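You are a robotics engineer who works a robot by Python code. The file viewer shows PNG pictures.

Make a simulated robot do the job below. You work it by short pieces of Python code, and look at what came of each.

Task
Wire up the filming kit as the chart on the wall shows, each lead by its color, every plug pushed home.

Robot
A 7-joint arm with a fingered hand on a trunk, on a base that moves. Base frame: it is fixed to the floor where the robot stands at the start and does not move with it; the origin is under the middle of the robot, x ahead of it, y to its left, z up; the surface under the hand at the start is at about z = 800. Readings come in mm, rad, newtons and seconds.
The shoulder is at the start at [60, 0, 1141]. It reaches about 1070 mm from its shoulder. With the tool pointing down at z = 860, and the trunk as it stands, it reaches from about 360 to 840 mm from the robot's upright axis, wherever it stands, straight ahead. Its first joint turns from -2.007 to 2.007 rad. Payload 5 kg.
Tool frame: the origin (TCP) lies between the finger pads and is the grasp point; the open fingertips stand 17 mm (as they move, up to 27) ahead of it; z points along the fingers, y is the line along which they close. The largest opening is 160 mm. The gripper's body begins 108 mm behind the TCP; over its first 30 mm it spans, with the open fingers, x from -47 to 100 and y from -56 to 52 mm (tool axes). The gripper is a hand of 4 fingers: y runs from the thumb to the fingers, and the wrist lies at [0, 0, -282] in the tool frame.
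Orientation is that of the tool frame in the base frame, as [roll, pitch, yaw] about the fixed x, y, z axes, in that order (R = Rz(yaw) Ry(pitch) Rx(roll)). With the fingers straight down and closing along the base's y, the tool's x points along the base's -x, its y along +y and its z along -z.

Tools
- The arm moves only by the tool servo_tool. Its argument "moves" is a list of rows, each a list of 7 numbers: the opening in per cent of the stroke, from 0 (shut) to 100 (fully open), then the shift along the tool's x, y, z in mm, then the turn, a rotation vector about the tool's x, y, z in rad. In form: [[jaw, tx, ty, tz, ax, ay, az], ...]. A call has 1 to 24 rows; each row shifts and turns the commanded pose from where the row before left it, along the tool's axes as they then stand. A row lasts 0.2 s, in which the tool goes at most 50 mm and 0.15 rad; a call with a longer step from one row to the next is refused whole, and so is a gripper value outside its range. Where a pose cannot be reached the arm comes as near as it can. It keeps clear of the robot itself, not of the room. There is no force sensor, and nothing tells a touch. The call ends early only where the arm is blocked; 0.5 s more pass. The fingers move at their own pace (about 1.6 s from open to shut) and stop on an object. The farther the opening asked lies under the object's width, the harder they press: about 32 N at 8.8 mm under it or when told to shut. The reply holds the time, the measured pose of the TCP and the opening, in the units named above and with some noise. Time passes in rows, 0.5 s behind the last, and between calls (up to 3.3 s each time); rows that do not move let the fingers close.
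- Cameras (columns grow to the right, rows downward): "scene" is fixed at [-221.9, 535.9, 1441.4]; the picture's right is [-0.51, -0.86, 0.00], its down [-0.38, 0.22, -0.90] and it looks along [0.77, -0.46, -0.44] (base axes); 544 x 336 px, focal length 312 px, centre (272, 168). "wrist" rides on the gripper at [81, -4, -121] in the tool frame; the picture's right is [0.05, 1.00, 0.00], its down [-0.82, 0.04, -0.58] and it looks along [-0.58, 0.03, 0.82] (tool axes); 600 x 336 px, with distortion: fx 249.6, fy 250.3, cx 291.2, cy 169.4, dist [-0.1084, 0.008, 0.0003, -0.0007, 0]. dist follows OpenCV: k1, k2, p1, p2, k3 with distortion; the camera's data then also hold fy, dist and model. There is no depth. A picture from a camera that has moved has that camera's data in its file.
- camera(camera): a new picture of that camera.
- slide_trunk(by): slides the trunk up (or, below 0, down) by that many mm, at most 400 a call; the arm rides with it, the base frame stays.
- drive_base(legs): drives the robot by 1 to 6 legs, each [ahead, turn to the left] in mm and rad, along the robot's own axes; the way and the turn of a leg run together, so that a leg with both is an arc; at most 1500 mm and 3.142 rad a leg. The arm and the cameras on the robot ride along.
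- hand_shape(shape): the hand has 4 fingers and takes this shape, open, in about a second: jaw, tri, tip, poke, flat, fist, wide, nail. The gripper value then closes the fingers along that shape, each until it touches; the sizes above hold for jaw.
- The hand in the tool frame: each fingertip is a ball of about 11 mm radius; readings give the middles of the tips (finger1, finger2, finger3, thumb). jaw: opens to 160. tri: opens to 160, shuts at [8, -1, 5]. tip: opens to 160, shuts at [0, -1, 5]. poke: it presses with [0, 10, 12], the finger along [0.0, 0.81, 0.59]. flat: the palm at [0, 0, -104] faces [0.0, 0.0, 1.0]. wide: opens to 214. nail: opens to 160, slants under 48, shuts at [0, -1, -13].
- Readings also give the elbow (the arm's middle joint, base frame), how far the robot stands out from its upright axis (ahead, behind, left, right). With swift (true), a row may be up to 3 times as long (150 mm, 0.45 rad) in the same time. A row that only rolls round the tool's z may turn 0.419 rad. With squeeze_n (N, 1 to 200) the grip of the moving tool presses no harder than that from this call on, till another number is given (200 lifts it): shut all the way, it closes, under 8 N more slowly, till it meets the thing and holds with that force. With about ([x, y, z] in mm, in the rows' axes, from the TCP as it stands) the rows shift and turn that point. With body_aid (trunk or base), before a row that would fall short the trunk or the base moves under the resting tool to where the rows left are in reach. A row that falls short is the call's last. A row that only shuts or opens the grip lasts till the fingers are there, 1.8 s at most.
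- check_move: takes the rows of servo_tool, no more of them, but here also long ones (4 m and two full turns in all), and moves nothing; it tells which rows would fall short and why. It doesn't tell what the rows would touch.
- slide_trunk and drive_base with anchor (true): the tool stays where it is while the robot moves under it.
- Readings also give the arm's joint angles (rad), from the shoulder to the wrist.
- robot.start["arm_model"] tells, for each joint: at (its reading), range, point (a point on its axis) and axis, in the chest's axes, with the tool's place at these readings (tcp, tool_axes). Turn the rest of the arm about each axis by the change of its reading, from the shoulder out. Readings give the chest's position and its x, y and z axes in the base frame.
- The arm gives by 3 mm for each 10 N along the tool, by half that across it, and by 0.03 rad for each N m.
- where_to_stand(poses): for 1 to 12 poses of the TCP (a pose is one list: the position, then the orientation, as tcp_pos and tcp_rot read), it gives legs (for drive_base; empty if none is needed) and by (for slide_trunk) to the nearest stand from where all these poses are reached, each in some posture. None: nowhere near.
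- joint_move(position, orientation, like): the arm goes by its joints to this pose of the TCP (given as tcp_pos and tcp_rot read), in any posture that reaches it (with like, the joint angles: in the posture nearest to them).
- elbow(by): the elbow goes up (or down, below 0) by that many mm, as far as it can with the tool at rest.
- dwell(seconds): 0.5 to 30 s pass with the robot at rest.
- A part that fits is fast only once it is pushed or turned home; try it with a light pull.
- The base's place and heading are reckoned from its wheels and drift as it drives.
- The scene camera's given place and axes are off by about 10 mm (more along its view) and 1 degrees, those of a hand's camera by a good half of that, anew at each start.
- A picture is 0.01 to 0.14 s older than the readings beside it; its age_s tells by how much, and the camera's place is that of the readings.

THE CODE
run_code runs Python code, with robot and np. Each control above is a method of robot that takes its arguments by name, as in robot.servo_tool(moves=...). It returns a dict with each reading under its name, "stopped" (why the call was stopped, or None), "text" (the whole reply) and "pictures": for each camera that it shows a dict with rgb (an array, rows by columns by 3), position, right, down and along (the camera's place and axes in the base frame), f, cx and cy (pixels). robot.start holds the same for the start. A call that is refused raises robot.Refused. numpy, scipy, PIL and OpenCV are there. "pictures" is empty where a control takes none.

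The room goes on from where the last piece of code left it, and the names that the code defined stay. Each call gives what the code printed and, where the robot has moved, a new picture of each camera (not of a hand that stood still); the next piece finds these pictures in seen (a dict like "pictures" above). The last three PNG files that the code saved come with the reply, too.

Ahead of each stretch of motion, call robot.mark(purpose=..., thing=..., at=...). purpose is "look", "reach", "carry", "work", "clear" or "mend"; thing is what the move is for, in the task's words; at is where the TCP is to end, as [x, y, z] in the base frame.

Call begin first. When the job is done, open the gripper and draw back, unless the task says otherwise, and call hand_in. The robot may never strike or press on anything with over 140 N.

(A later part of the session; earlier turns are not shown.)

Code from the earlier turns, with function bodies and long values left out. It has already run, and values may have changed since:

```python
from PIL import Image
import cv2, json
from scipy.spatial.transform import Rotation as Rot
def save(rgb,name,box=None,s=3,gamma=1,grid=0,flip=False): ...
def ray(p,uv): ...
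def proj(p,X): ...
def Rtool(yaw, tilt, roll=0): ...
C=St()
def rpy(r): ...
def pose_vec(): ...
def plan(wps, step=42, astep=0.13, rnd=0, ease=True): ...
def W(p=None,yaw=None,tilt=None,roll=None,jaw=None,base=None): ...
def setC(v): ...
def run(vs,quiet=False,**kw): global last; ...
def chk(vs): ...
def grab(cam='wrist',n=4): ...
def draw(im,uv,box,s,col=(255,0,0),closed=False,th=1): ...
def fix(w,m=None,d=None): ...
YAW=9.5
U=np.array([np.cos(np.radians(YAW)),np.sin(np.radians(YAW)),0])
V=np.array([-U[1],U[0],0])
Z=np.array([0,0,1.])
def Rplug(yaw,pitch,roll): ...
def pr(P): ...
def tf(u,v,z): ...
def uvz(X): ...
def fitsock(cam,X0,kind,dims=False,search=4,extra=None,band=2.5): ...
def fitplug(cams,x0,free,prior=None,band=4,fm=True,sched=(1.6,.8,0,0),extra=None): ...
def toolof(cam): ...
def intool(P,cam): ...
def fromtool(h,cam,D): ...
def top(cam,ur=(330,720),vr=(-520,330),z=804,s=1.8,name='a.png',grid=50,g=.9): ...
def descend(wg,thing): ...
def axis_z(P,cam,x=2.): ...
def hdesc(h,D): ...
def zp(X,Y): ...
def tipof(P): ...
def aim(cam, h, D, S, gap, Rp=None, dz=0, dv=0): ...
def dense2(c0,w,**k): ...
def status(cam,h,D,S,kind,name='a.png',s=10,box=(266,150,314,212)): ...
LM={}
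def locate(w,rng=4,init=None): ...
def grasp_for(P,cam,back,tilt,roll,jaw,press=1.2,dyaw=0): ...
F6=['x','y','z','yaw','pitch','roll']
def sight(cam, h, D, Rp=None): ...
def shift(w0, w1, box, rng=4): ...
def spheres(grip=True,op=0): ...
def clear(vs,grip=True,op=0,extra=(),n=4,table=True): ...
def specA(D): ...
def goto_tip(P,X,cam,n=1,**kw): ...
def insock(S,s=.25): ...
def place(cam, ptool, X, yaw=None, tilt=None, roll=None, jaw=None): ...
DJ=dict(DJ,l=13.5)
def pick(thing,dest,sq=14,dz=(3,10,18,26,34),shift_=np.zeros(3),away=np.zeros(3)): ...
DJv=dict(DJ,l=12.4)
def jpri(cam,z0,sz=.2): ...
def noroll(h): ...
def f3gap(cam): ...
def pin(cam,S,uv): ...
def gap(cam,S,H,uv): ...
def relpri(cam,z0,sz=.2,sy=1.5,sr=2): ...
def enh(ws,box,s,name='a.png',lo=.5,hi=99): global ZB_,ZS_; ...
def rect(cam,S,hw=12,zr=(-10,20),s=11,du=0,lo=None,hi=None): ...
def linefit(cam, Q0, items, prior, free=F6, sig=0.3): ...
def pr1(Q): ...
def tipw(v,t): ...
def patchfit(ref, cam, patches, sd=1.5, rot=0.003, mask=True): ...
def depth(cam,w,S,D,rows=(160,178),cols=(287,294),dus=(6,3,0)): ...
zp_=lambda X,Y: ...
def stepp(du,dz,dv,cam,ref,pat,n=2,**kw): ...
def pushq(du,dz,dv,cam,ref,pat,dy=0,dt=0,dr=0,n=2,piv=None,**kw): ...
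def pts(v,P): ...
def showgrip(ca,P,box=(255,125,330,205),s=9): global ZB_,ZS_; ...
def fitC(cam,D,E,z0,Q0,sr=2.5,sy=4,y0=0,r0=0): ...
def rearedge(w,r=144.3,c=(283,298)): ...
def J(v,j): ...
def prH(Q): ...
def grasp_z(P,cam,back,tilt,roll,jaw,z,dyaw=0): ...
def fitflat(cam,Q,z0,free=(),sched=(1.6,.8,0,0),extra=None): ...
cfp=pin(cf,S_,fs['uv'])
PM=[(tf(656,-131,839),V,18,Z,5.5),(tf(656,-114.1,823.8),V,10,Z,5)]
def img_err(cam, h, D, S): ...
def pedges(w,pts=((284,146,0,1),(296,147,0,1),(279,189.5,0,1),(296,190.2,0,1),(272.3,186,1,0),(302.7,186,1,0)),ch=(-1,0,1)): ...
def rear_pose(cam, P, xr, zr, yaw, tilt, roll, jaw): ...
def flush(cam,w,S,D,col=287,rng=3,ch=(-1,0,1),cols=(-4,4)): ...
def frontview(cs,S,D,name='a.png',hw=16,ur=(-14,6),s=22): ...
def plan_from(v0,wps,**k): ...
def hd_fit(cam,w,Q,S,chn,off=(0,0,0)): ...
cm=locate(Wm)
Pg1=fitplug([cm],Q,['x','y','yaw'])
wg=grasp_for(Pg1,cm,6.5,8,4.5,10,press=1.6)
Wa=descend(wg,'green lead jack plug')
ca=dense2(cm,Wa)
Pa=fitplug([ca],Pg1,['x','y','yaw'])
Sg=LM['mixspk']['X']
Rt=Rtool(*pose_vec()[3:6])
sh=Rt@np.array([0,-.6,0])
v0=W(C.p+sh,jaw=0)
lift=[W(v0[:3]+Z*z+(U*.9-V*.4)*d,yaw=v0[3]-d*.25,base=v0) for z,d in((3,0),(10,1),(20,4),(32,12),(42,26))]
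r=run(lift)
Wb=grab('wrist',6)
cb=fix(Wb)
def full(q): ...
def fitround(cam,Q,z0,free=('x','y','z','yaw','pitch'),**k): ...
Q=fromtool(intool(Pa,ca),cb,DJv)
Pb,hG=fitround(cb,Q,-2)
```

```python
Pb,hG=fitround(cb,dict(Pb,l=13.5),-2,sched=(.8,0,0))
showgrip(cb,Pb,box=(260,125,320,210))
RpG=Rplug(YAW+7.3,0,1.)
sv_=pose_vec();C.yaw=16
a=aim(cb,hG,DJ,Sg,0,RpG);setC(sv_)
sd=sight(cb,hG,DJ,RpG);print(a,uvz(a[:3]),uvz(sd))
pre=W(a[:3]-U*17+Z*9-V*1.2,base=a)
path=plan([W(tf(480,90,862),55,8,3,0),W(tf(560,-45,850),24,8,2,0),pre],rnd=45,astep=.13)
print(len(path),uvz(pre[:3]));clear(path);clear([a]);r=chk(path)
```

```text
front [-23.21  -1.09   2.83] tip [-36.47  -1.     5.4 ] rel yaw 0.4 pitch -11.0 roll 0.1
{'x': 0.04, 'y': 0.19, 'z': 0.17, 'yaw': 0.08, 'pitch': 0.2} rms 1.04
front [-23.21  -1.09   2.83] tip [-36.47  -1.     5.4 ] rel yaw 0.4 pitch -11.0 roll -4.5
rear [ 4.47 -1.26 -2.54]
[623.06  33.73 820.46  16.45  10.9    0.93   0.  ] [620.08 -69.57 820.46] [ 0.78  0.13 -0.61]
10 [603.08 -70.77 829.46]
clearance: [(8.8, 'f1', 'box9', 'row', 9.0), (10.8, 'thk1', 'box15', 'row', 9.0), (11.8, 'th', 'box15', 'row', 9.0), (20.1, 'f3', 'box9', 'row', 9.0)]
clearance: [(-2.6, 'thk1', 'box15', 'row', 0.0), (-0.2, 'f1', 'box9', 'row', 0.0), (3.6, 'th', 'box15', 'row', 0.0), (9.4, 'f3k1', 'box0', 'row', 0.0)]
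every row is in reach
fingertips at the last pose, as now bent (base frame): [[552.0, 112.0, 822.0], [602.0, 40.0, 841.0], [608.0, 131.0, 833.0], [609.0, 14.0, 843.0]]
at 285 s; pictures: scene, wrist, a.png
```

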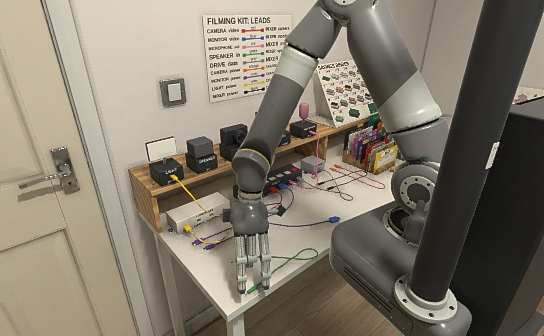

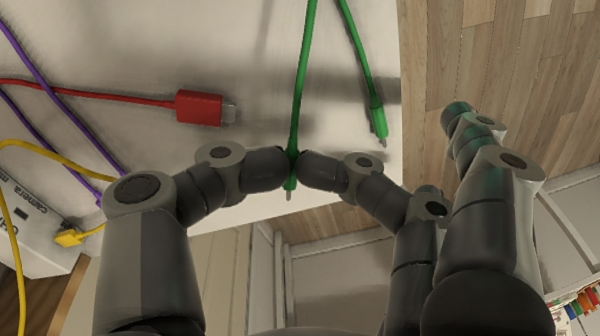

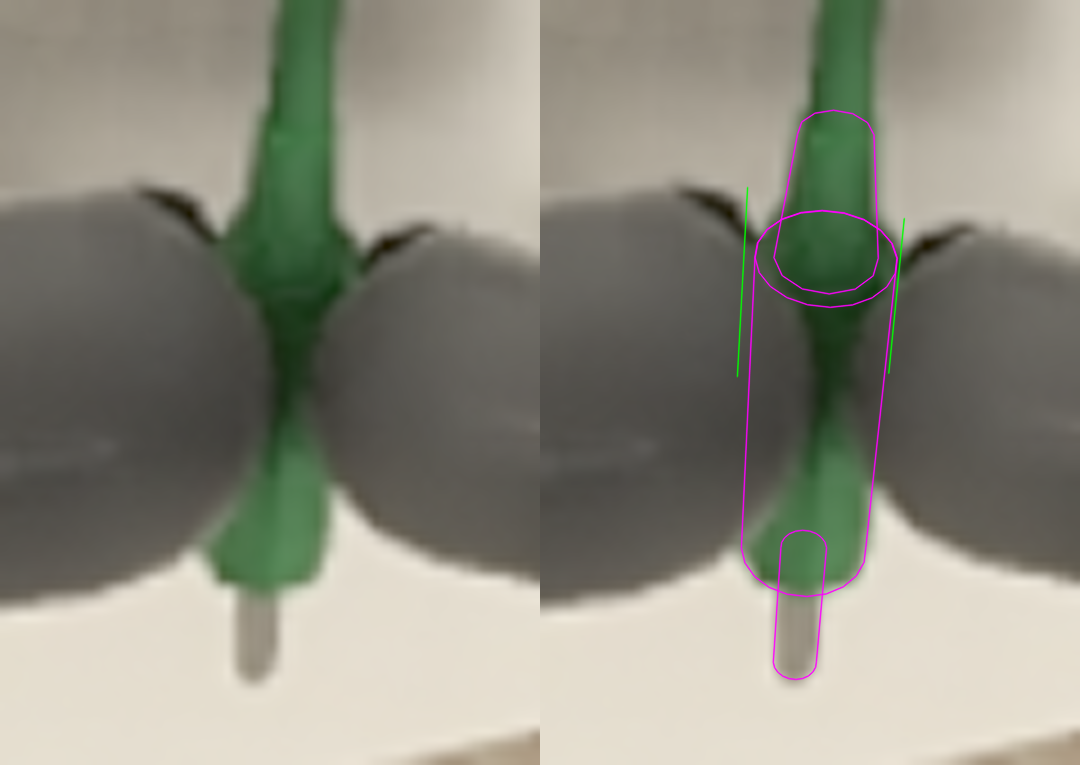

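```python
pre=W(tf(603.5,-70.8,830),YAW+7,7,0,0)
path=plan([W(tf(480,90,862),55,8,3,0),W(tf(560,-45,850),24,8,2,0),pre],rnd=45,astep=.13,step=36)
r=run(path);print(r['fingertips'])
Wc=grab('wrist',8);cc=locate(Wc);print(cc['n'],cc['sd'],uvz(cc['d'][3:]))
cc2=patchfit(cfp,cc,PM[:1],mask=False,rot=.002,sd=1.);print(cc2['ncc'],cc2['dev'],cc2['drot'])
print(shift(Wb,Wc,(284,143,298,158)))
img_err(cc,hG,DJ,Sg);status(cc,hG,DJ,Sg,'J',box=(260,135,320,225),s=9);
```

```text
t 288.1 tcp [608.0, 30.1, 830.7] err [1.09 0.32 0.7 ] roterr(mrad) [ 2. -0.  1.] w 0.3 stop None
[[30.3, 93.8, 4.0], [-0.2, 11.4, -11.2], [-30.2, 95.3, 5.6], [0.7, -14.3, -12.4]]
4 [0.28 0.18 0.22] [-0.7   0.14 -0.03]
[0.24] [-0.78 -0.37 -1.13] [ 0.96  0.49 -0.75]
(array([ 0.8 , -6.25]), np.float32(0.817))
gap 15.6  sight error v 1.38 z -8.29 slope [ 0.16 -0.89]
tip - socket (u,v,z) [-15.61  -1.11   5.64] yaw 7.6 pitch -4.0 roll 0.2
at 288 s; pictures: scene, wrist, a.png
```

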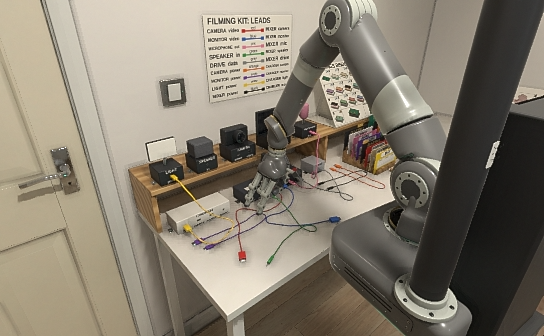

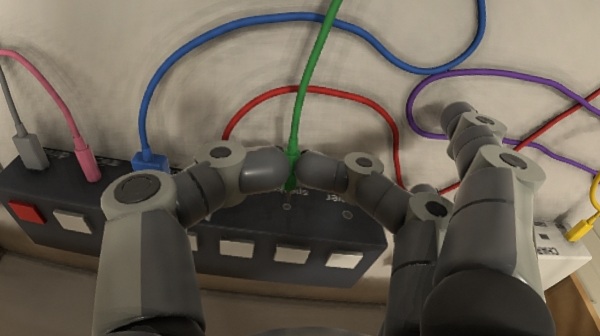

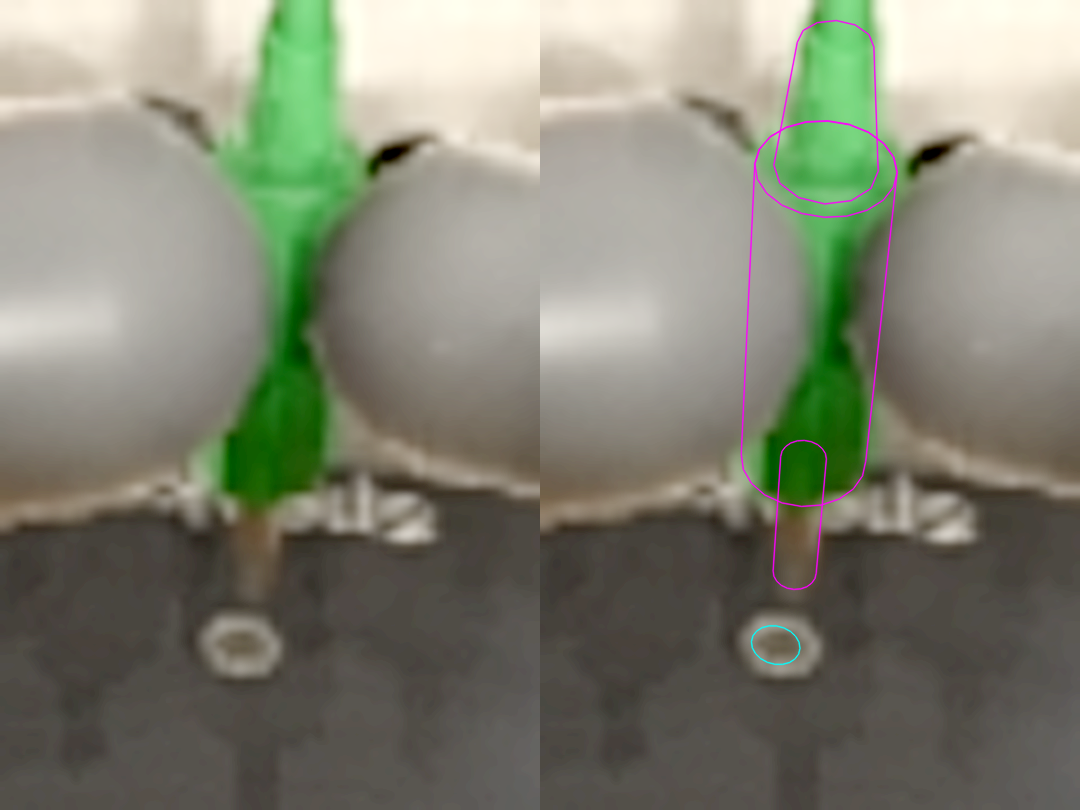

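```python
def jfit(cam,Q,rear,front,tip,z0,side=(),tipr=1.2):
    R_=Q['W']/2-.15
    it=[((-Q['L']+.1,0,R_),(0,1,0),rear),((-.1,0,R_),(0,1,0),front),((Q['l']-.3,0,tipr),(0,1,0),tip),((Q['l']-2,0,0),(1,0,0),tip),((-Q['L'],0,R_),(1,0,0),rear),((0,0,R_),(1,0,0),front)]
    P=linefit(cam,Q,it,lambda q:[(axis_z(q,cam)-z0)/.2],free=['x','y','z','yaw','pitch']);h=noroll(intool(P,cam));hdesc(h,P);print(P['res'],P['sd']);return P,h
for z0 in(-2,0):
    jfit(cb,Pb,(292.6,157.3),(289.2,190.6),(288.2,200.9),z0)
    Pc_,h_=jfit(cc,fromtool(hG,cc,DJ),(292.6,156.3),(289.2,191.2),(288.1,201.3),z0)
fs=fitsock(cc,Sg,'J');print(fs['x'],fs['r2'],fs['uv'],proj(cc,Sg))
fs2=fitsock(cc,LM['mixpow']['X'],'B');print(fs2['x'],fs2['r2'],fs2['uv'])
enh([Wa,Wb,Wc],(272,140,308,210),12)
```

```text
front [-22.73  -0.85   1.56] tip [-36.09  -0.83   3.47] rel yaw 0.1 pitch -8.2 roll 0.0
[-0.4  1.3 -0.9  0.9  0.4 -1.3  0.1] {'x': 0.12, 'y': 0.25, 'z': 0.24, 'yaw': 0.34, 'pitch': 0.41}
front [-22.35  -0.68   0.83] tip [-35.76  -0.74   2.39] rel yaw -0.3 pitch -6.6 roll -0.0
[ 0.  -0.1  0.1  0.2  0.1 -0.3 -0. ] {'x': 0.23, 'y': 0.14, 'z': 0.24, 'yaw': 0.34, 'pitch': 0.42}
front [-24.26  -0.79   3.39] tip [-37.65  -0.77   5.12] rel yaw 0.1 pitch -7.3 roll 0.0
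[-0.3  1.1 -0.7  0.9  0.4 -1.3  0. ] {'x': 0.12, 'y': 0.26, 'z': 0.25, 'yaw': 0.35, 'pitch': 0.42}
front [-23.85  -0.62   2.62] tip [-37.28  -0.69   3.99] rel yaw -0.3 pitch -5.8 roll -0.0
[ 0.1 -0.4  0.3  0.2  0.1 -0.3 -0. ] {'x': 0.24, 'y': 0.14, 'z': 0.25, 'yaw': 0.34, 'pitch': 0.43}
[ 0.52 -0.06] 0.927970731614464 [286.38 206.2 ] [285.69 206.17]
[ 0.35 -0.08] 0.9141392650722322 [347.01 214.26]
at 288 s; pictures: a.png
```

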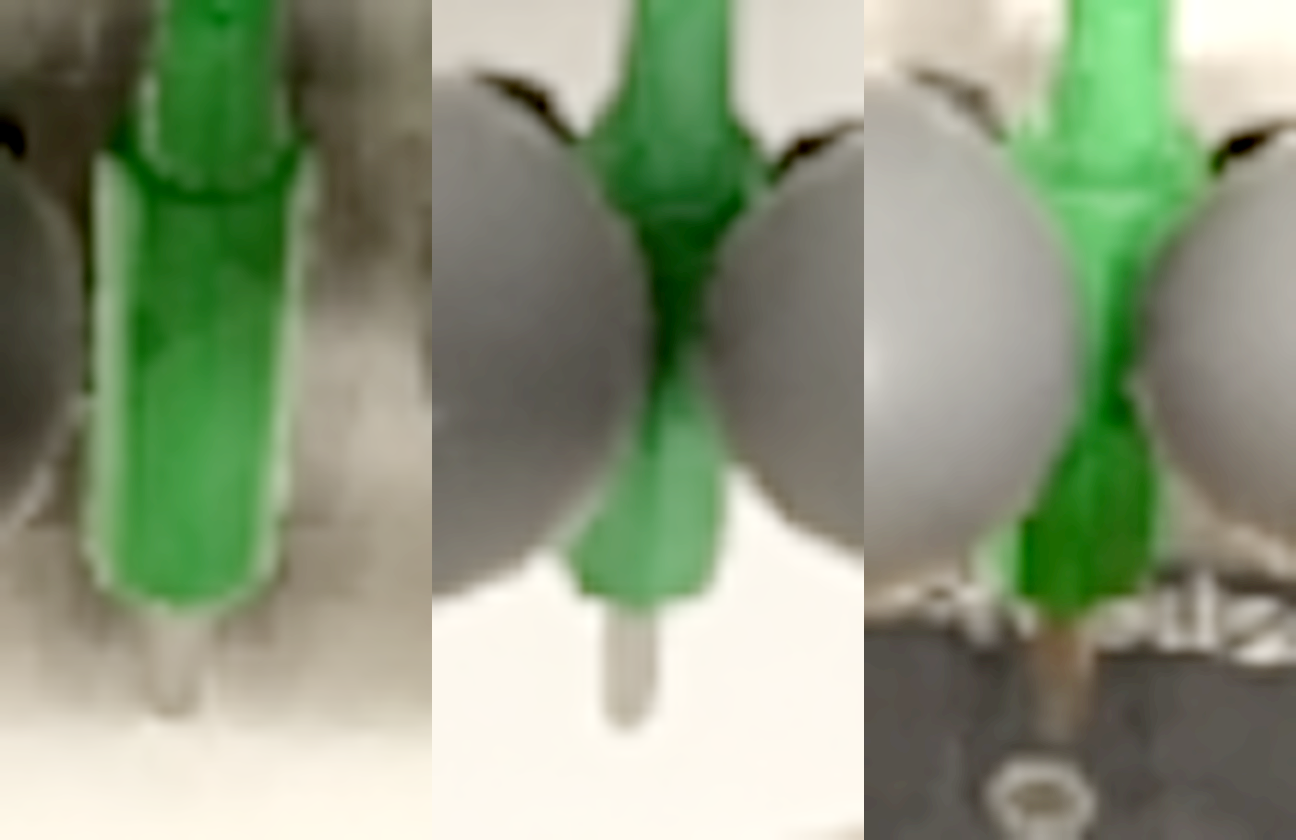

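```python
Pc_,hG=jfit(cc,fromtool(hG,cc,DJ),(292.6,156.3),(289.2,191.2),(288.1,201.3),-2)
ccp=pin(cc,Sg,fs['uv']);Sp=fitsock(ccp,LM['mixpow']['X'],'B')['X'];print(uvz(Sp))
a=aim(ccp,hG,DJ,Sg,0,Rplug(YAW+7,-.6,-.3));print(a,uvz(a[:3]))
g=W(a[:3]-U*4+Z*2.2-V*.55,base=a);clear([pose_vec(),g]);clear([a])
r=run([W((C.p+g[:3])/2+U*1.5,base=g),g],squeeze_n=200);print(r['fingertips'])
Wd=grab('wrist',8);cd=dense2(ccp,Wd);print(cd['q'],cd['dev'])
f_=fitsock(cd,Sp,'B',search=2);print('pow',f_['x'],f_['r2'])
print(shift(Wc,Wd,(284,143,300,160)))
img_err(cd,hG,DJ,Sg)
status(cd,hG,DJ,Sg,'J',box=(266,140,314,215),s=11);print(f3gap(cd))
```

```text
front [-22.35  -0.68   0.83] tip [-35.76  -0.74   2.39] rel yaw -0.3 pitch -6.6 roll -0.0
[ 0.  -0.1  0.1  0.2  0.1 -0.3 -0. ] {'x': 0.23, 'y': 0.14, 'z': 0.24, 'yaw': 0.34, 'pitch': 0.42}
pin [ 0.08 -0.49  0.  ]
[656.07 -18.71 823.79]
[623.05  33.91 822.06  16.59   6.03  -0.48   0.  ] [620.1  -69.38 822.06]
clearance: [(2.5, 'thk1', 'box15', 'row', 1.0), (3.7, 'f1', 'box9', 'row', 1.0), (5.2, 'th', 'box15', 'row', 1.0), (10.0, 'f3', 'box9', 'row', 1.0)]
clearance: [(0.3, 'thk1', 'box15', 'row', 0.0), (1.5, 'f1', 'box9', 'row', 0.0), (4.8, 'th', 'box15', 'row', 0.0), (7.8, 'f3', 'box9', 'row', 0.0)]
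t 288.9 tcp [620.3, 32.2, 824.9] err [ 1.11 -0.51  0.64] roterr(mrad) [ 0. -5.  2.] w 0.0 stop None
[[30.1, 95.1, 3.9], [0.2, 11.5, -10.5], [-30.2, 95.1, 3.6], [0.7, -14.3, -12.4]]
0.7413619756698608 [-0.35 -0.25  0.13]
pow [ 0.29 -0.15] 0.8619995169983808
(array([ 0.51, -0.5 ]), np.float32(0.965))
gap 4.3  sight error v -0.13 z -1.47 slope [ 0.15 -0.9 ]
tip - socket (u,v,z) [-4.35 -0.8   2.45] yaw 7.0 pitch -0.4 roll -0.5
(array([634.2,  27.1, 823.7]), np.float64(10.7))
at 289 s; pictures: scene, wrist, a.png
```

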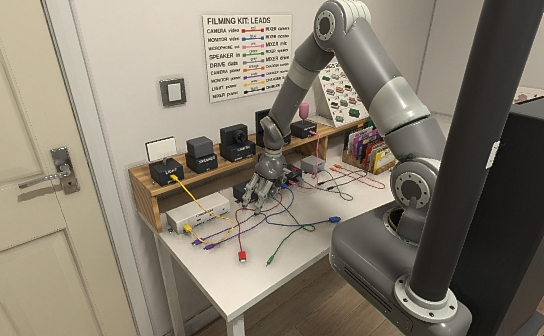

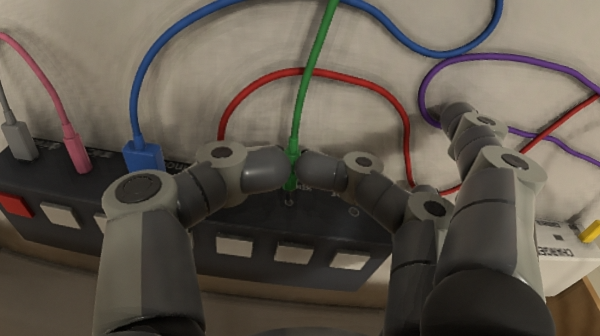

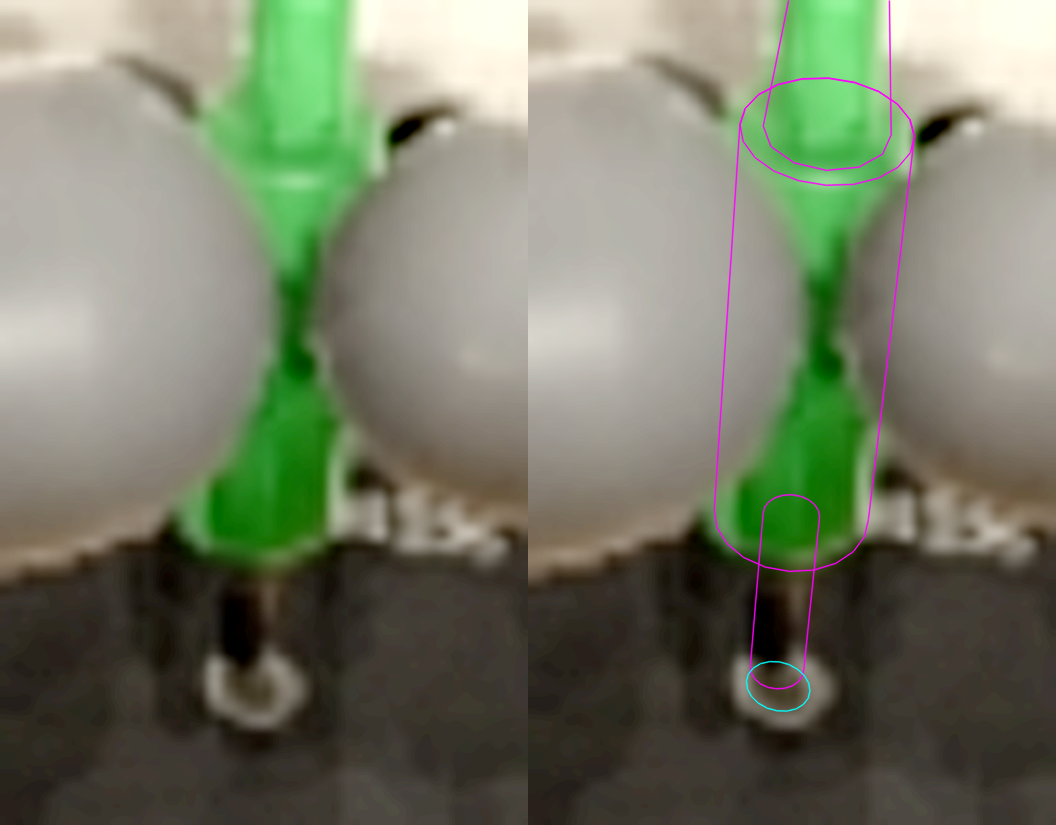

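```python
Pc_,hG=jfit(cc,fromtool(hG,cc,DJ),(292.2,155.8),(288.7,190.7),(287.6,200.8),-2)
cdp=pin(cd,Sg,(288.8,202.2))
img_err(cdp,hG,DJ,Sg);P_,_=status(cdp,hG,DJ,Sg,'J',name=None);e=uvz(tipof(P_)-Sg)
TIP=hG[0]+hG[1][:,0]*DJ['l']
robot.mark(purpose='work',thing='push green jack plug into MIXER speaker',at=list(np.round(Sg-U*30-Z*2)))
We,ce=pushq(-e[0]+1.3,-e[2],-e[1]+.1,cdp,None,None)
f_=fitsock(ce,Sp,'B',search=2);print('pow',f_['x'],f_['r2'])
img_err(ce,hG,DJ,Sg);status(ce,hG,DJ,Sg,'J',box=(266,140,314,215),s=11);
```

```text
front [-21.99  -1.01   0.86] tip [-35.39  -1.11   2.46] rel yaw -0.5 pitch -6.8 roll -0.1
[ 0.  -0.1  0.1  0.2  0.1 -0.3 -0. ] {'x': 0.23, 'y': 0.13, 'z': 0.24, 'yaw': 0.34, 'pitch': 0.42}
pin [-0.07 -0.39 -0.15]
gap 4.7  sight error v -0.90 z -2.08 slope [ 0.15 -0.9 ]
tip - socket (u,v,z) [-4.72 -1.61  2.19] yaw 6.8 pitch -0.6 roll -0.5
q 0.69 dev [-0.17 -0.12  0.19] drot [-2.13 -1.91 -0.72] w 0.0 [[30.1, 95.1, 3.9], [0.2, 11.5, -10.5], [-30.2, 95.1, 3.6], [0.7, -14.3, -12.4]]
pivot moved [ 5.85  1.57 -1.95] f3 (array([640. ,  28.2, 821.3]), np.float64(4.9)) off [-0.26 -1.7   0.54] rep [ 1.1  0.4 -0.1]
pow [ 0.25 -0.35] 0.7251576485720819
gap -1.1  sight error v -0.21 z 1.26 slope [ 0.15 -0.9 ]
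tip - socket (u,v,z) [ 1.13 -0.04  0.25] yaw 6.8 pitch -0.5 roll -0.6
at 290 s; pictures: scene, wrist, a.png
```

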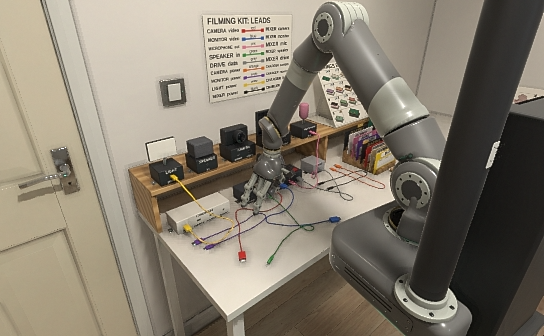

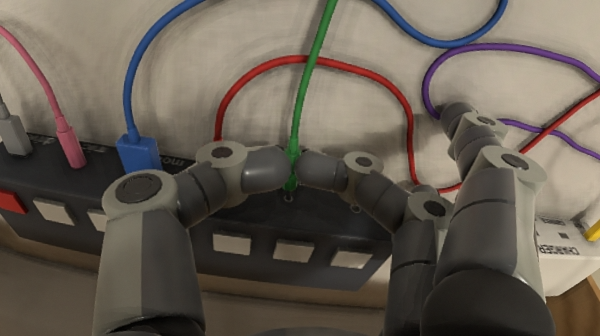

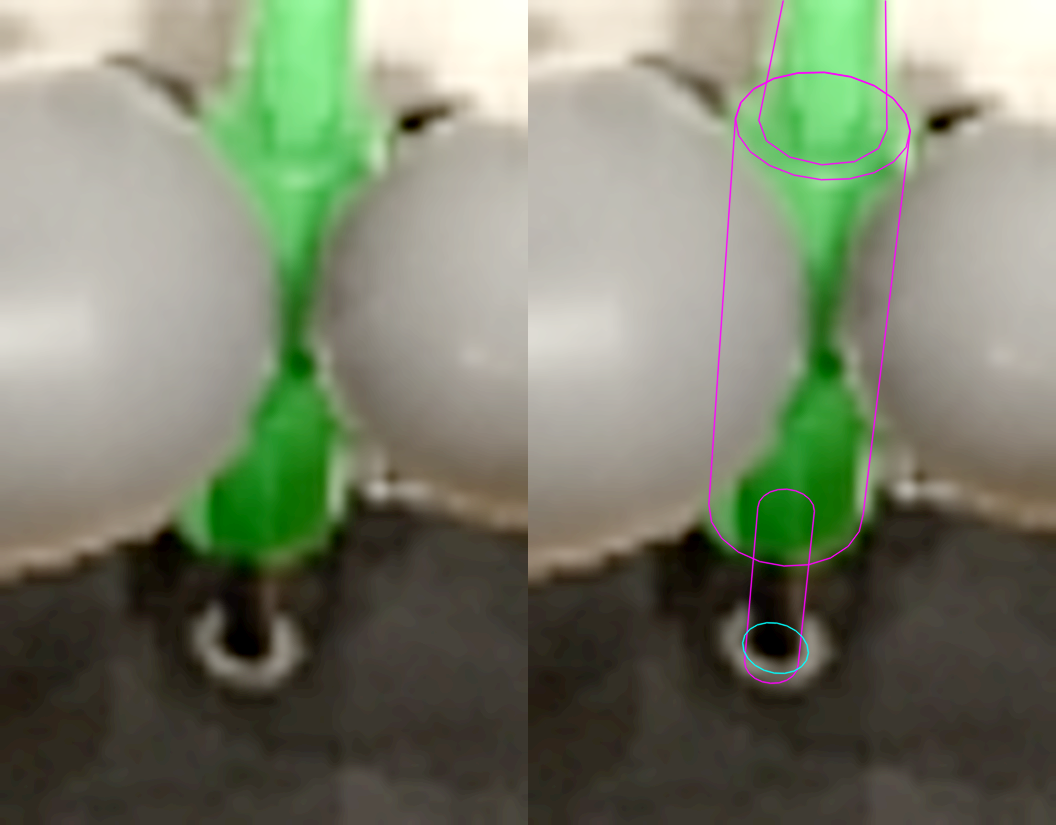

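```python
pt,Rt=toolof(ce)
def ontool(cam,uv,x):
    pt,Rt=toolof(cam);d=Rt.T@ray(cam,np.array(uv,float));o=Rt.T@(cam['position']-pt);return o+d*(x-o[0])/d[0]
box=(370,90,560,300);s=4.5
im=save(We['rgb'],None,box,s,.55)
for x0 in(-30,30):
    for (y,z,r_) in((95,4.5,11),(85,-23,11),(71,-60,12)):
        for dx in(0,10):
            a_=np.linspace(0,2*np.pi,40);draw(im,proj(ce,pt+np.c_[np.full(40,x0+dx),y+r_*np.cos(a_),z+r_*np.sin(a_)]@Rt.T),box,s,(0,255,0) if dx else (255,0,255))
draw(im,proj(ce,np.array([tf(656,-30,848.5),tf(656,9.5,848.5),tf(656,9.5,800.5),tf(656,9.5,848.5),tf(735,9.5,848.5)])),box,s,(0,255,255))
Image.fromarray(im).save('a.png')
print(ontool(ce,(435,208),-20),ontool(ce,(483,121),40),ontool(ce,(512,160),40),ontool(ce,(362,162),10),ontool(ce,(219,153),12))
```

```text
[-20.    89.58 -15.41] [ 40.    88.62 -19.16] [ 40.    76.41 -54.87] [ 10.    35.42 -15.79] [ 12.   -37.58 -18.99]
at 290 s; pictures: a.png
```

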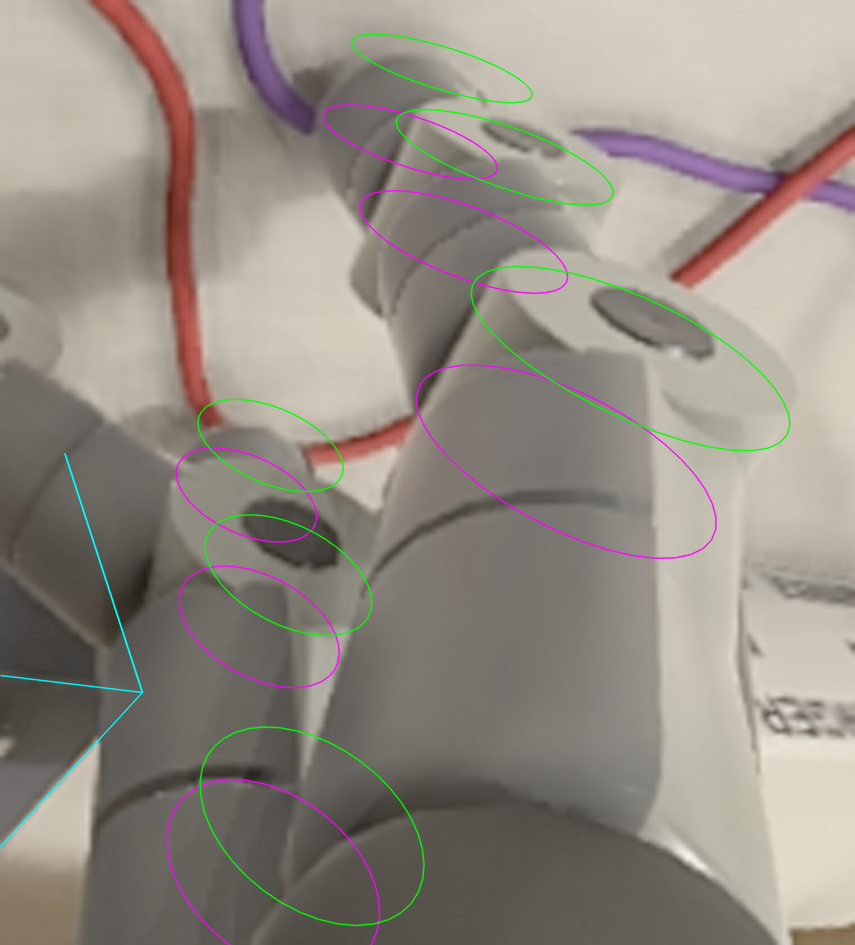

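```python
Wf,cf=pushq(9.5,0,1.2,ce,None,None,dy=-1.8,dt=-.5,dr=-.6,n=3,piv=np.array([-32,-1.1,2.]))
f_=fitsock(cf,Sp,'B',search=2);print('pow',f_['x'],f_['r2'])
img_err(cf,hG,DJ,Sg);status(cf,hG,DJ,Sg,'J',box=(266,140,314,215),s=11);
```

```text
q 1.13 dev [-3.95  0.29 -0.31] drot [ 0.09  1.94 -8.03] w 0.0 [[29.8, 94.6, 4.0], [0.2, 11.5, -10.5], [-30.2, 95.1, 3.6], [0.7, -14.3, -12.4]]
pivot moved [ 5.52  1.25 -0.35] f3 (array([649.3,  29.9, 820. ]), np.float64(-4.4)) off [-4.27 -1.4   0.26] rep [-2.  -1.3 -0. ]
pow [ 3.92 -1.51] 0.56645779963949
gap -6.7  sight error v 0.41 z 5.96 slope [ 0.1  -0.92]
tip - socket (u,v,z) [ 6.66  1.07 -0.14] yaw 4.5 pitch -1.1 roll -1.2
at 291 s; pictures: scene, wrist, a.png
```

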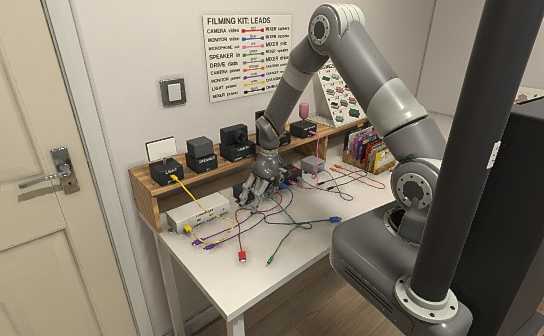

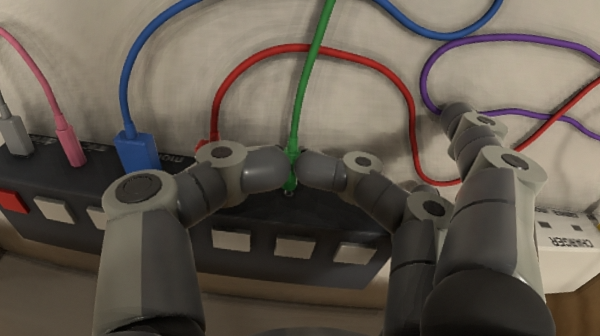

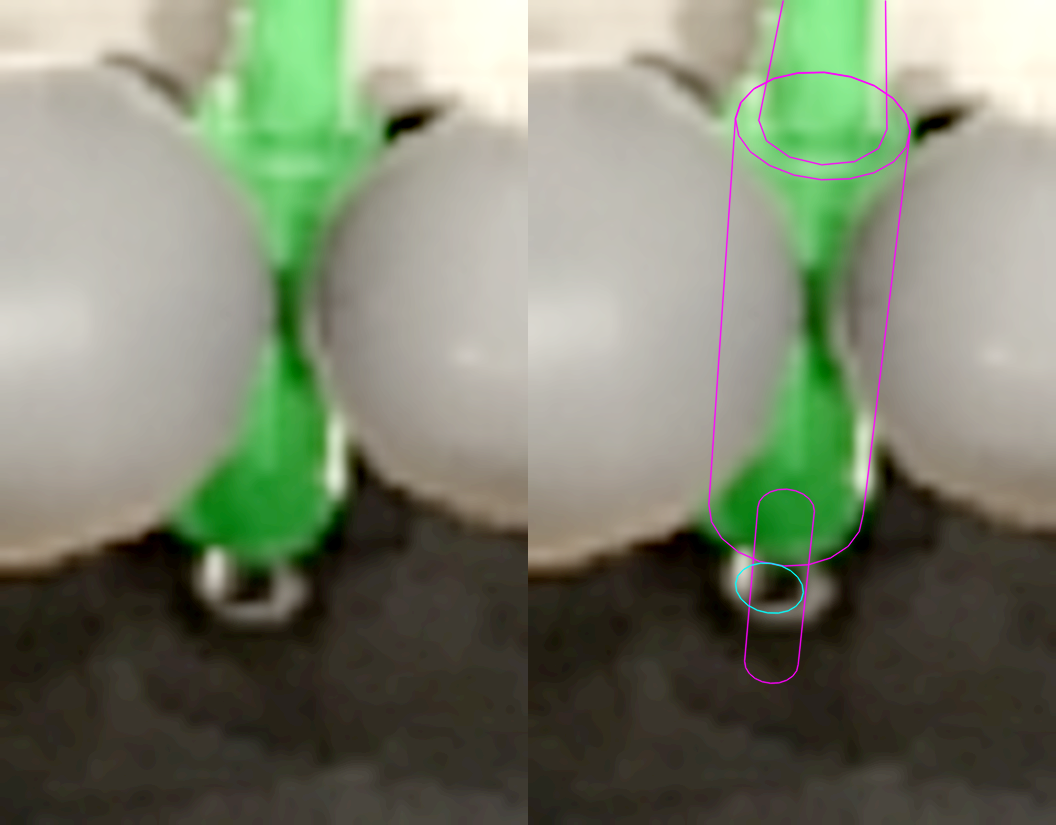

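```python
Wg,cg=pushq(9.3,0,.3,cf,None,None,dy=-2.0,n=3,piv=np.array([-26,-1.1,1.5]))
img_err(cg,hG,DJ,Sg);status(cg,hG,DJ,Sg,'J',box=(266,140,314,215),s=11);
flush(cg,Wg,Sg,dict(DJ,H=9.4),ch=(-.5,1,-.5),cols=(0,))
```

```text
q 0.90 dev [-1.79  0.48  0.48] drot [ 3.17 -3.47  3.34] w 0.0 [[29.8, 94.6, 4.0], [0.0, 10.5, -10.5], [-30.2, 95.1, 3.6], [-0.7, -13.5, -11.3]]
pivot moved [7.45 1.02 0.57] f3 (array([659.8,  31. , 820.9]), np.float64(-14.9)) off [-6.1  -0.77  0.73] rep [-4.2  0.2  1.2]
gap -14.1  sight error v 0.81 z 13.28 slope [ 0.07 -0.91]
tip - socket (u,v,z) [14.14  1.79  0.46] yaw 2.7 pitch -0.9 roll -1.0
body to face [3.9]
at 292 s; pictures: scene, wrist, a.png
```

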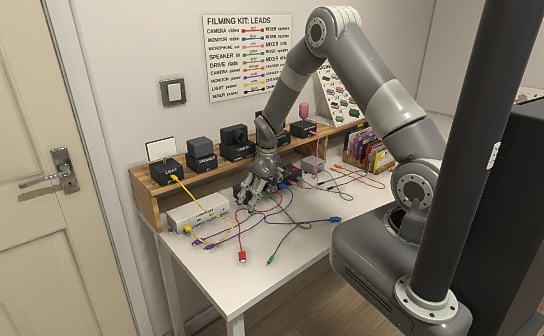

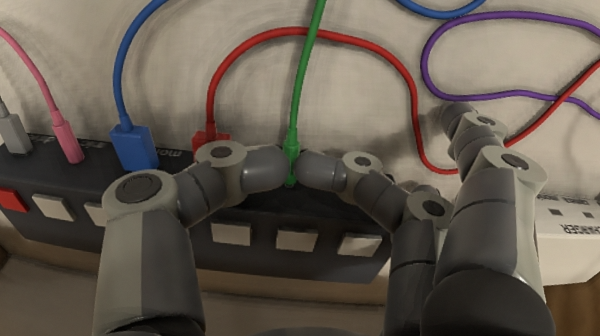

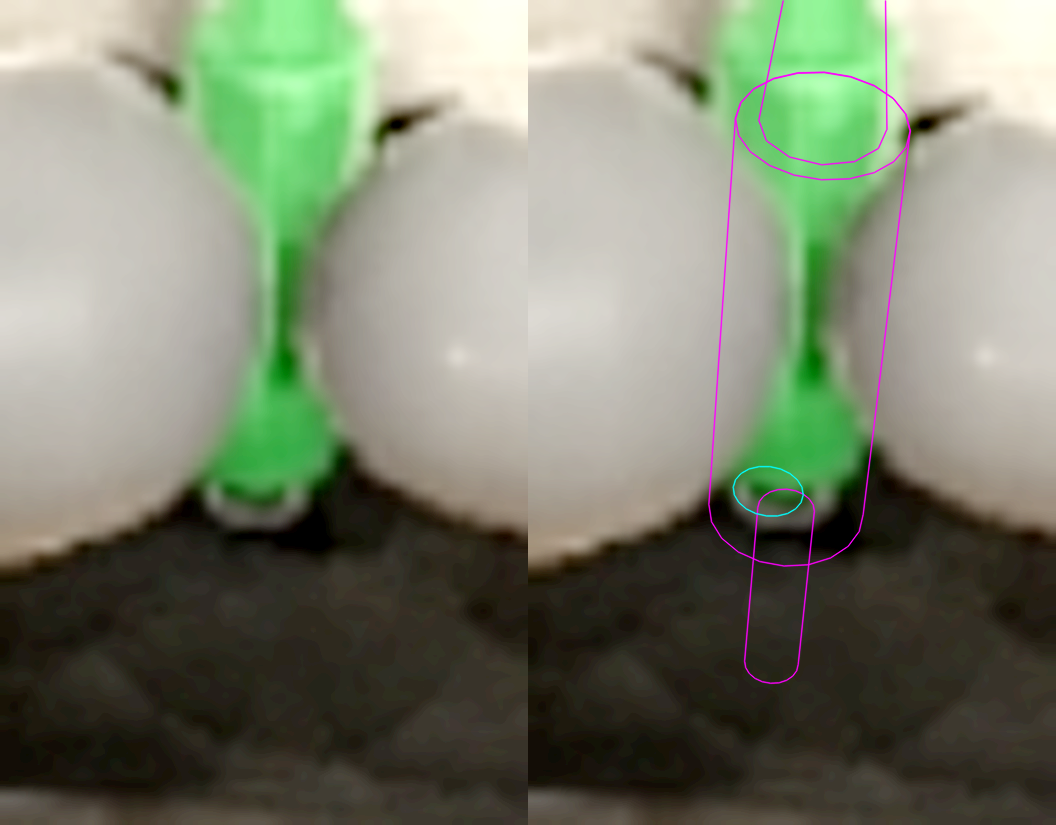

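```python
def jsock(cam,Q,rear,front,S,s=.25):
    R_=Q['W']/2-.15
    it=[((-Q['L']+.1,0,R_),(0,1,0),rear),((-.1,0,R_),(0,1,0),front),((-Q['L'],0,R_),(1,0,0),rear),((0,0,R_),(1,0,0),front)]
    P=linefit(cam,Q,it,lambda q:insock(S,s)(q)[:2],free=['x','y','z','yaw','pitch']);h=noroll(intool(P,cam));hdesc(h,P)
    print('front-S',uvz(P['pos']-S),'yaw %.1f pitch %.1f'%(P['yaw']-YAW,P['pitch']),'rear',uvz(P['pos']-P['R'][:,0]*P['L']),'axis_z %.1f'%axis_z(P,cam),P['res'],P['sd']);return P,h
enh([Wf,Wg],(270,135,312,200),14);print(zp(0,0))
fs=fitsock(cg,Sg,'J',search=1.5,extra=lambda c,G:G[:,1]>184.5);print(fs['x'],fs['r2'],fs['uv'])
cgp=pin(cg,Sg,(288.7,184.9))
Pg_,h_=jsock(cgp,fromtool(hG,cgp,DJ),(291.0,146.8),(289.8,184.0),Sg);print(uvz(toolof(cgp)[0]))
```

```text
(269.5, 134.5)
[ 0.77 -0.38] 0.9249683436893953 [288.57 183.86]
pin [-0.24 -0.9  -0.3 ]
front [-16.55  -0.97   0.68] tip [-29.97  -0.59   2.09] rel yaw 1.6 pitch -6.0 roll 0.2
front-S [-5.01 -0.03  0.01] yaw 4.8 pitch -0.1 rear [622.92 -68.9  823.88] axis_z -1.3 [-0.   0.  -0.2  1.4  1.6 -0. ] {'x': 0.47, 'y': 0.18, 'z': 0.28, 'yaw': 0.42, 'pitch': 1.0}
[634.47 -66.5  822.76]
at 292 s; pictures: a.png
```

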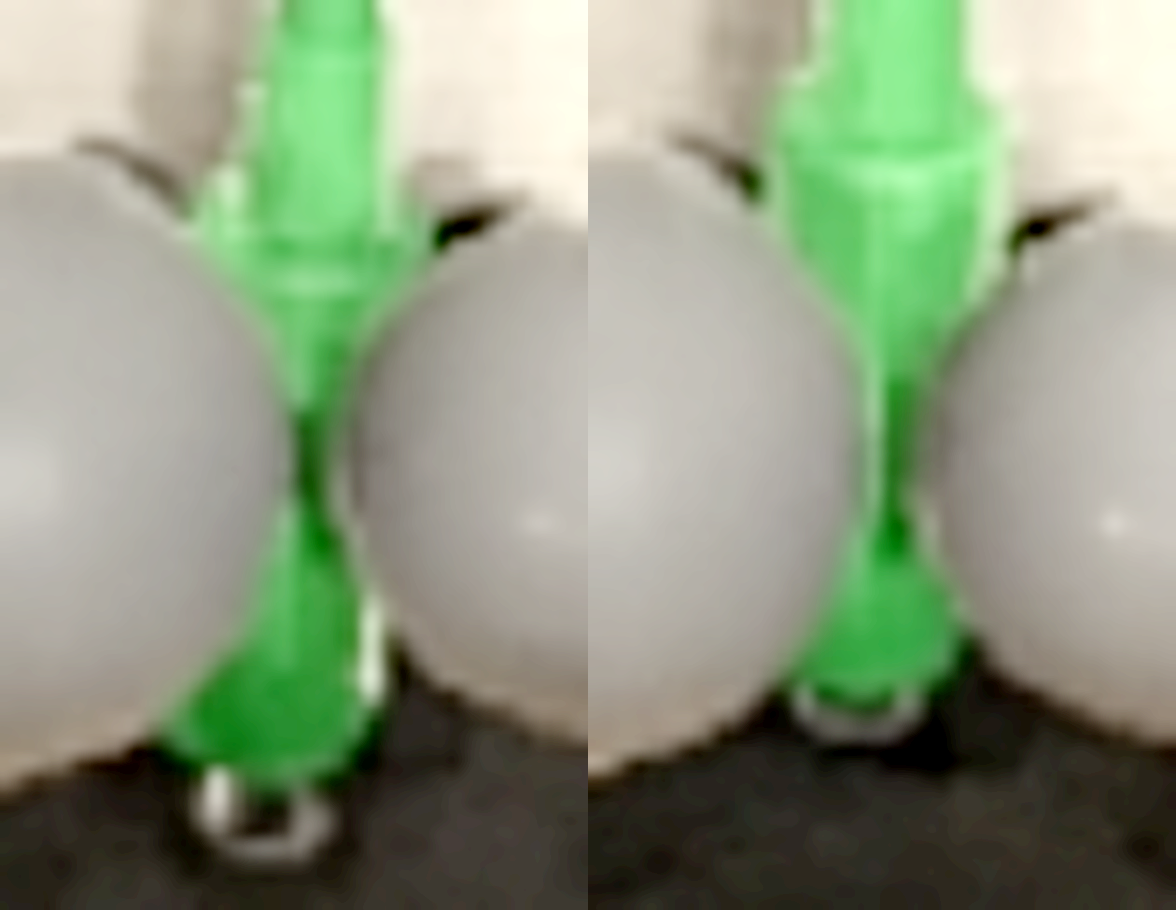

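```python
PV=np.array([0,-1.5,-1.5])
Wh,ch=pushq(.8,-.3,2.2,cgp,None,None,dy=-1.2,n=2,piv=PV)
enh([Wg,Wh],(270,135,312,200),14);print(uvz(toolof(ch)[0]))
```

```text
q 0.56 dev [ 0.74 -1.45  0.13] drot [-3.1  -0.75  0.89] w 0.0 [[29.8, 94.6, 4.0], [-0.4, 10.7, -11.9], [-30.2, 95.1, 3.6], [-0.7, -13.5, -11.3]]
pivot moved [ 1.51  0.89 -0.17] f3 (array([663. ,  30.5, 820.2]), np.float64(-18.1)) off [-5.63 -2.99  0.57] rep [-5.2 -1.6  1.7]
[636.01 -65.62 822.59]
at 292 s; pictures: scene, wrist, a.png
```

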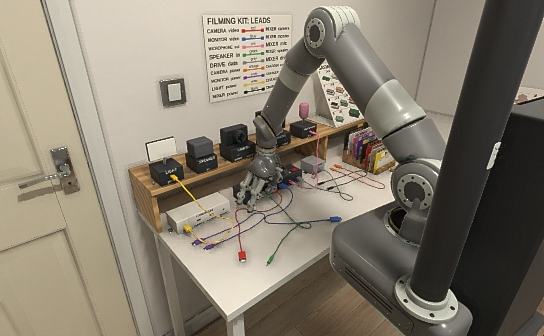

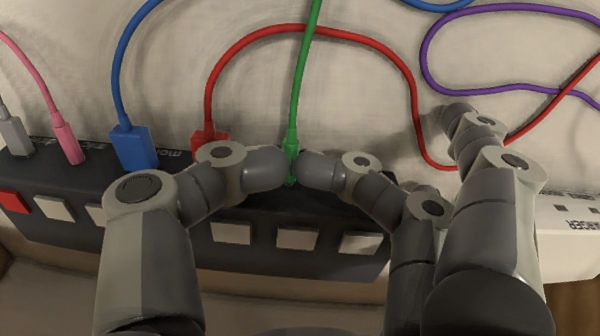

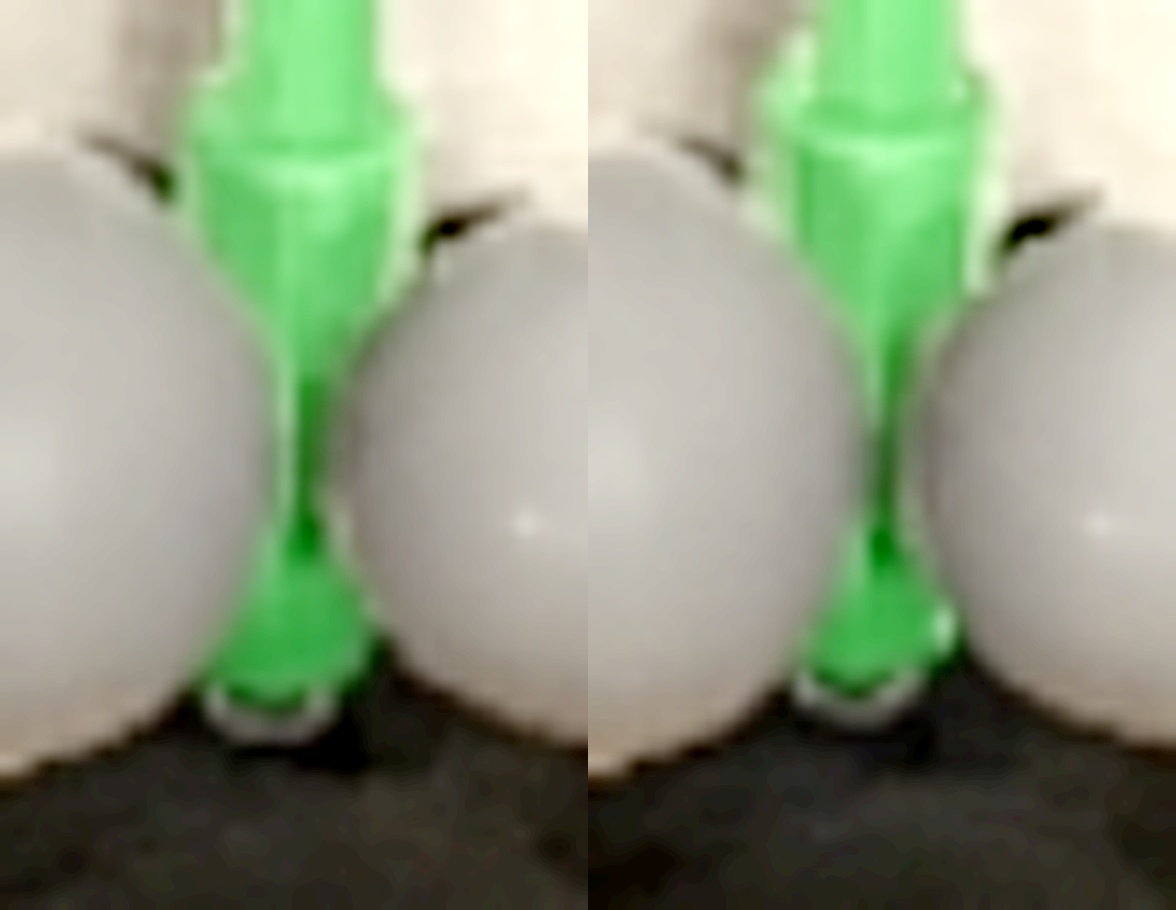

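```python
def topv(cams,S,ur=(-50,8),hw=16,s=14,dz=0,name='a.png',lines=(-4.5,0,4.5)):
    ims=[]
    for cam in cams:
        vs=np.arange(hw,-hw,-1/s);us=np.arange(ur[1],ur[0],-1/s);X=S+Z*dz+vs[None,:,None]*V+us[:,None,None]*U
        uv=proj(cam,X.reshape(-1,3)).reshape(len(us),len(vs),2).astype(np.float32);im=cv2.remap(cam['rgb'].astype(np.float32),uv[...,0],uv[...,1],cv2.INTER_CUBIC)
        g=np.log(np.maximum(im,0)+10);a,b=np.percentile(g,[.5,99]);im=np.clip((g-a)/(b-a)*255,0,255).astype(np.uint8).copy()
        for u in range(-60,10,5):
            y=int((ur[1]-u)*s);cv2.line(im,(0,y),(8 if u%10 else (20 if u else 50),y),(0,255,255),1)
        for v in lines:
            x=int((hw-v)*s)
            for y in range(0,len(us),16): cv2.line(im,(x,y),(x,y+3),(255,0,255),1)
        ims.append(im)
    Image.fromarray(np.hstack(ims)).save(name)
cfp_=pin(cf,Sg,(288.3,193.4));chp=pin(ch,Sg,(288.8,183.5))
topv([cfp_,cgp,chp],Sg)
top(ch,ur=(540,700),vr=(-240,20),z=823.8,s=5,name='b.png',grid=20);
for c in(cc,cd,ce,cf,cg,ch):
    R=toolof(c)[1];y,a_,b_=Rot.from_matrix(R@np.diag([-1.,1,-1])).as_euler('ZXY',degrees=True);R2=rpy(c['rd']['tcp_rot']);y2=Rot.from_matrix(R2@np.diag([-1.,1,-1])).as_euler('ZXY',degrees=True)
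    print(np.round([y-YAW,a_,-b_],1),np.round([y2[0]-YAW,y2[1],-y2[2]],1),np.round(c['cmd'][3:6]-[YAW,0,0],1))
```

```text
pin [-0.12 -0.58 -0.18]
pin [-0.06 -0.39 -0.08]
[7.2 0.2 7. ] [7.  0.1 7. ] [7. 7. 0.]
[ 7.3 -0.5  6.2] [ 7.2 -0.5  6.3] [ 7.1  6.  -0.5]
[ 7.2 -0.6  6.3] [ 7.1 -0.7  6.3] [ 7.1  6.  -0.5]
[ 5.  -1.2  5.7] [ 5.  -1.1  5.3] [ 5.3  5.5 -1.1]
[ 3.2 -1.   5.9] [ 3.  -1.1  5.3] [ 3.3  5.5 -1.1]
[ 2.  -1.2  5.9] [ 1.8 -1.2  5. ] [ 2.1  5.5 -1.1]
at 292 s; pictures: a.png, b.png
```

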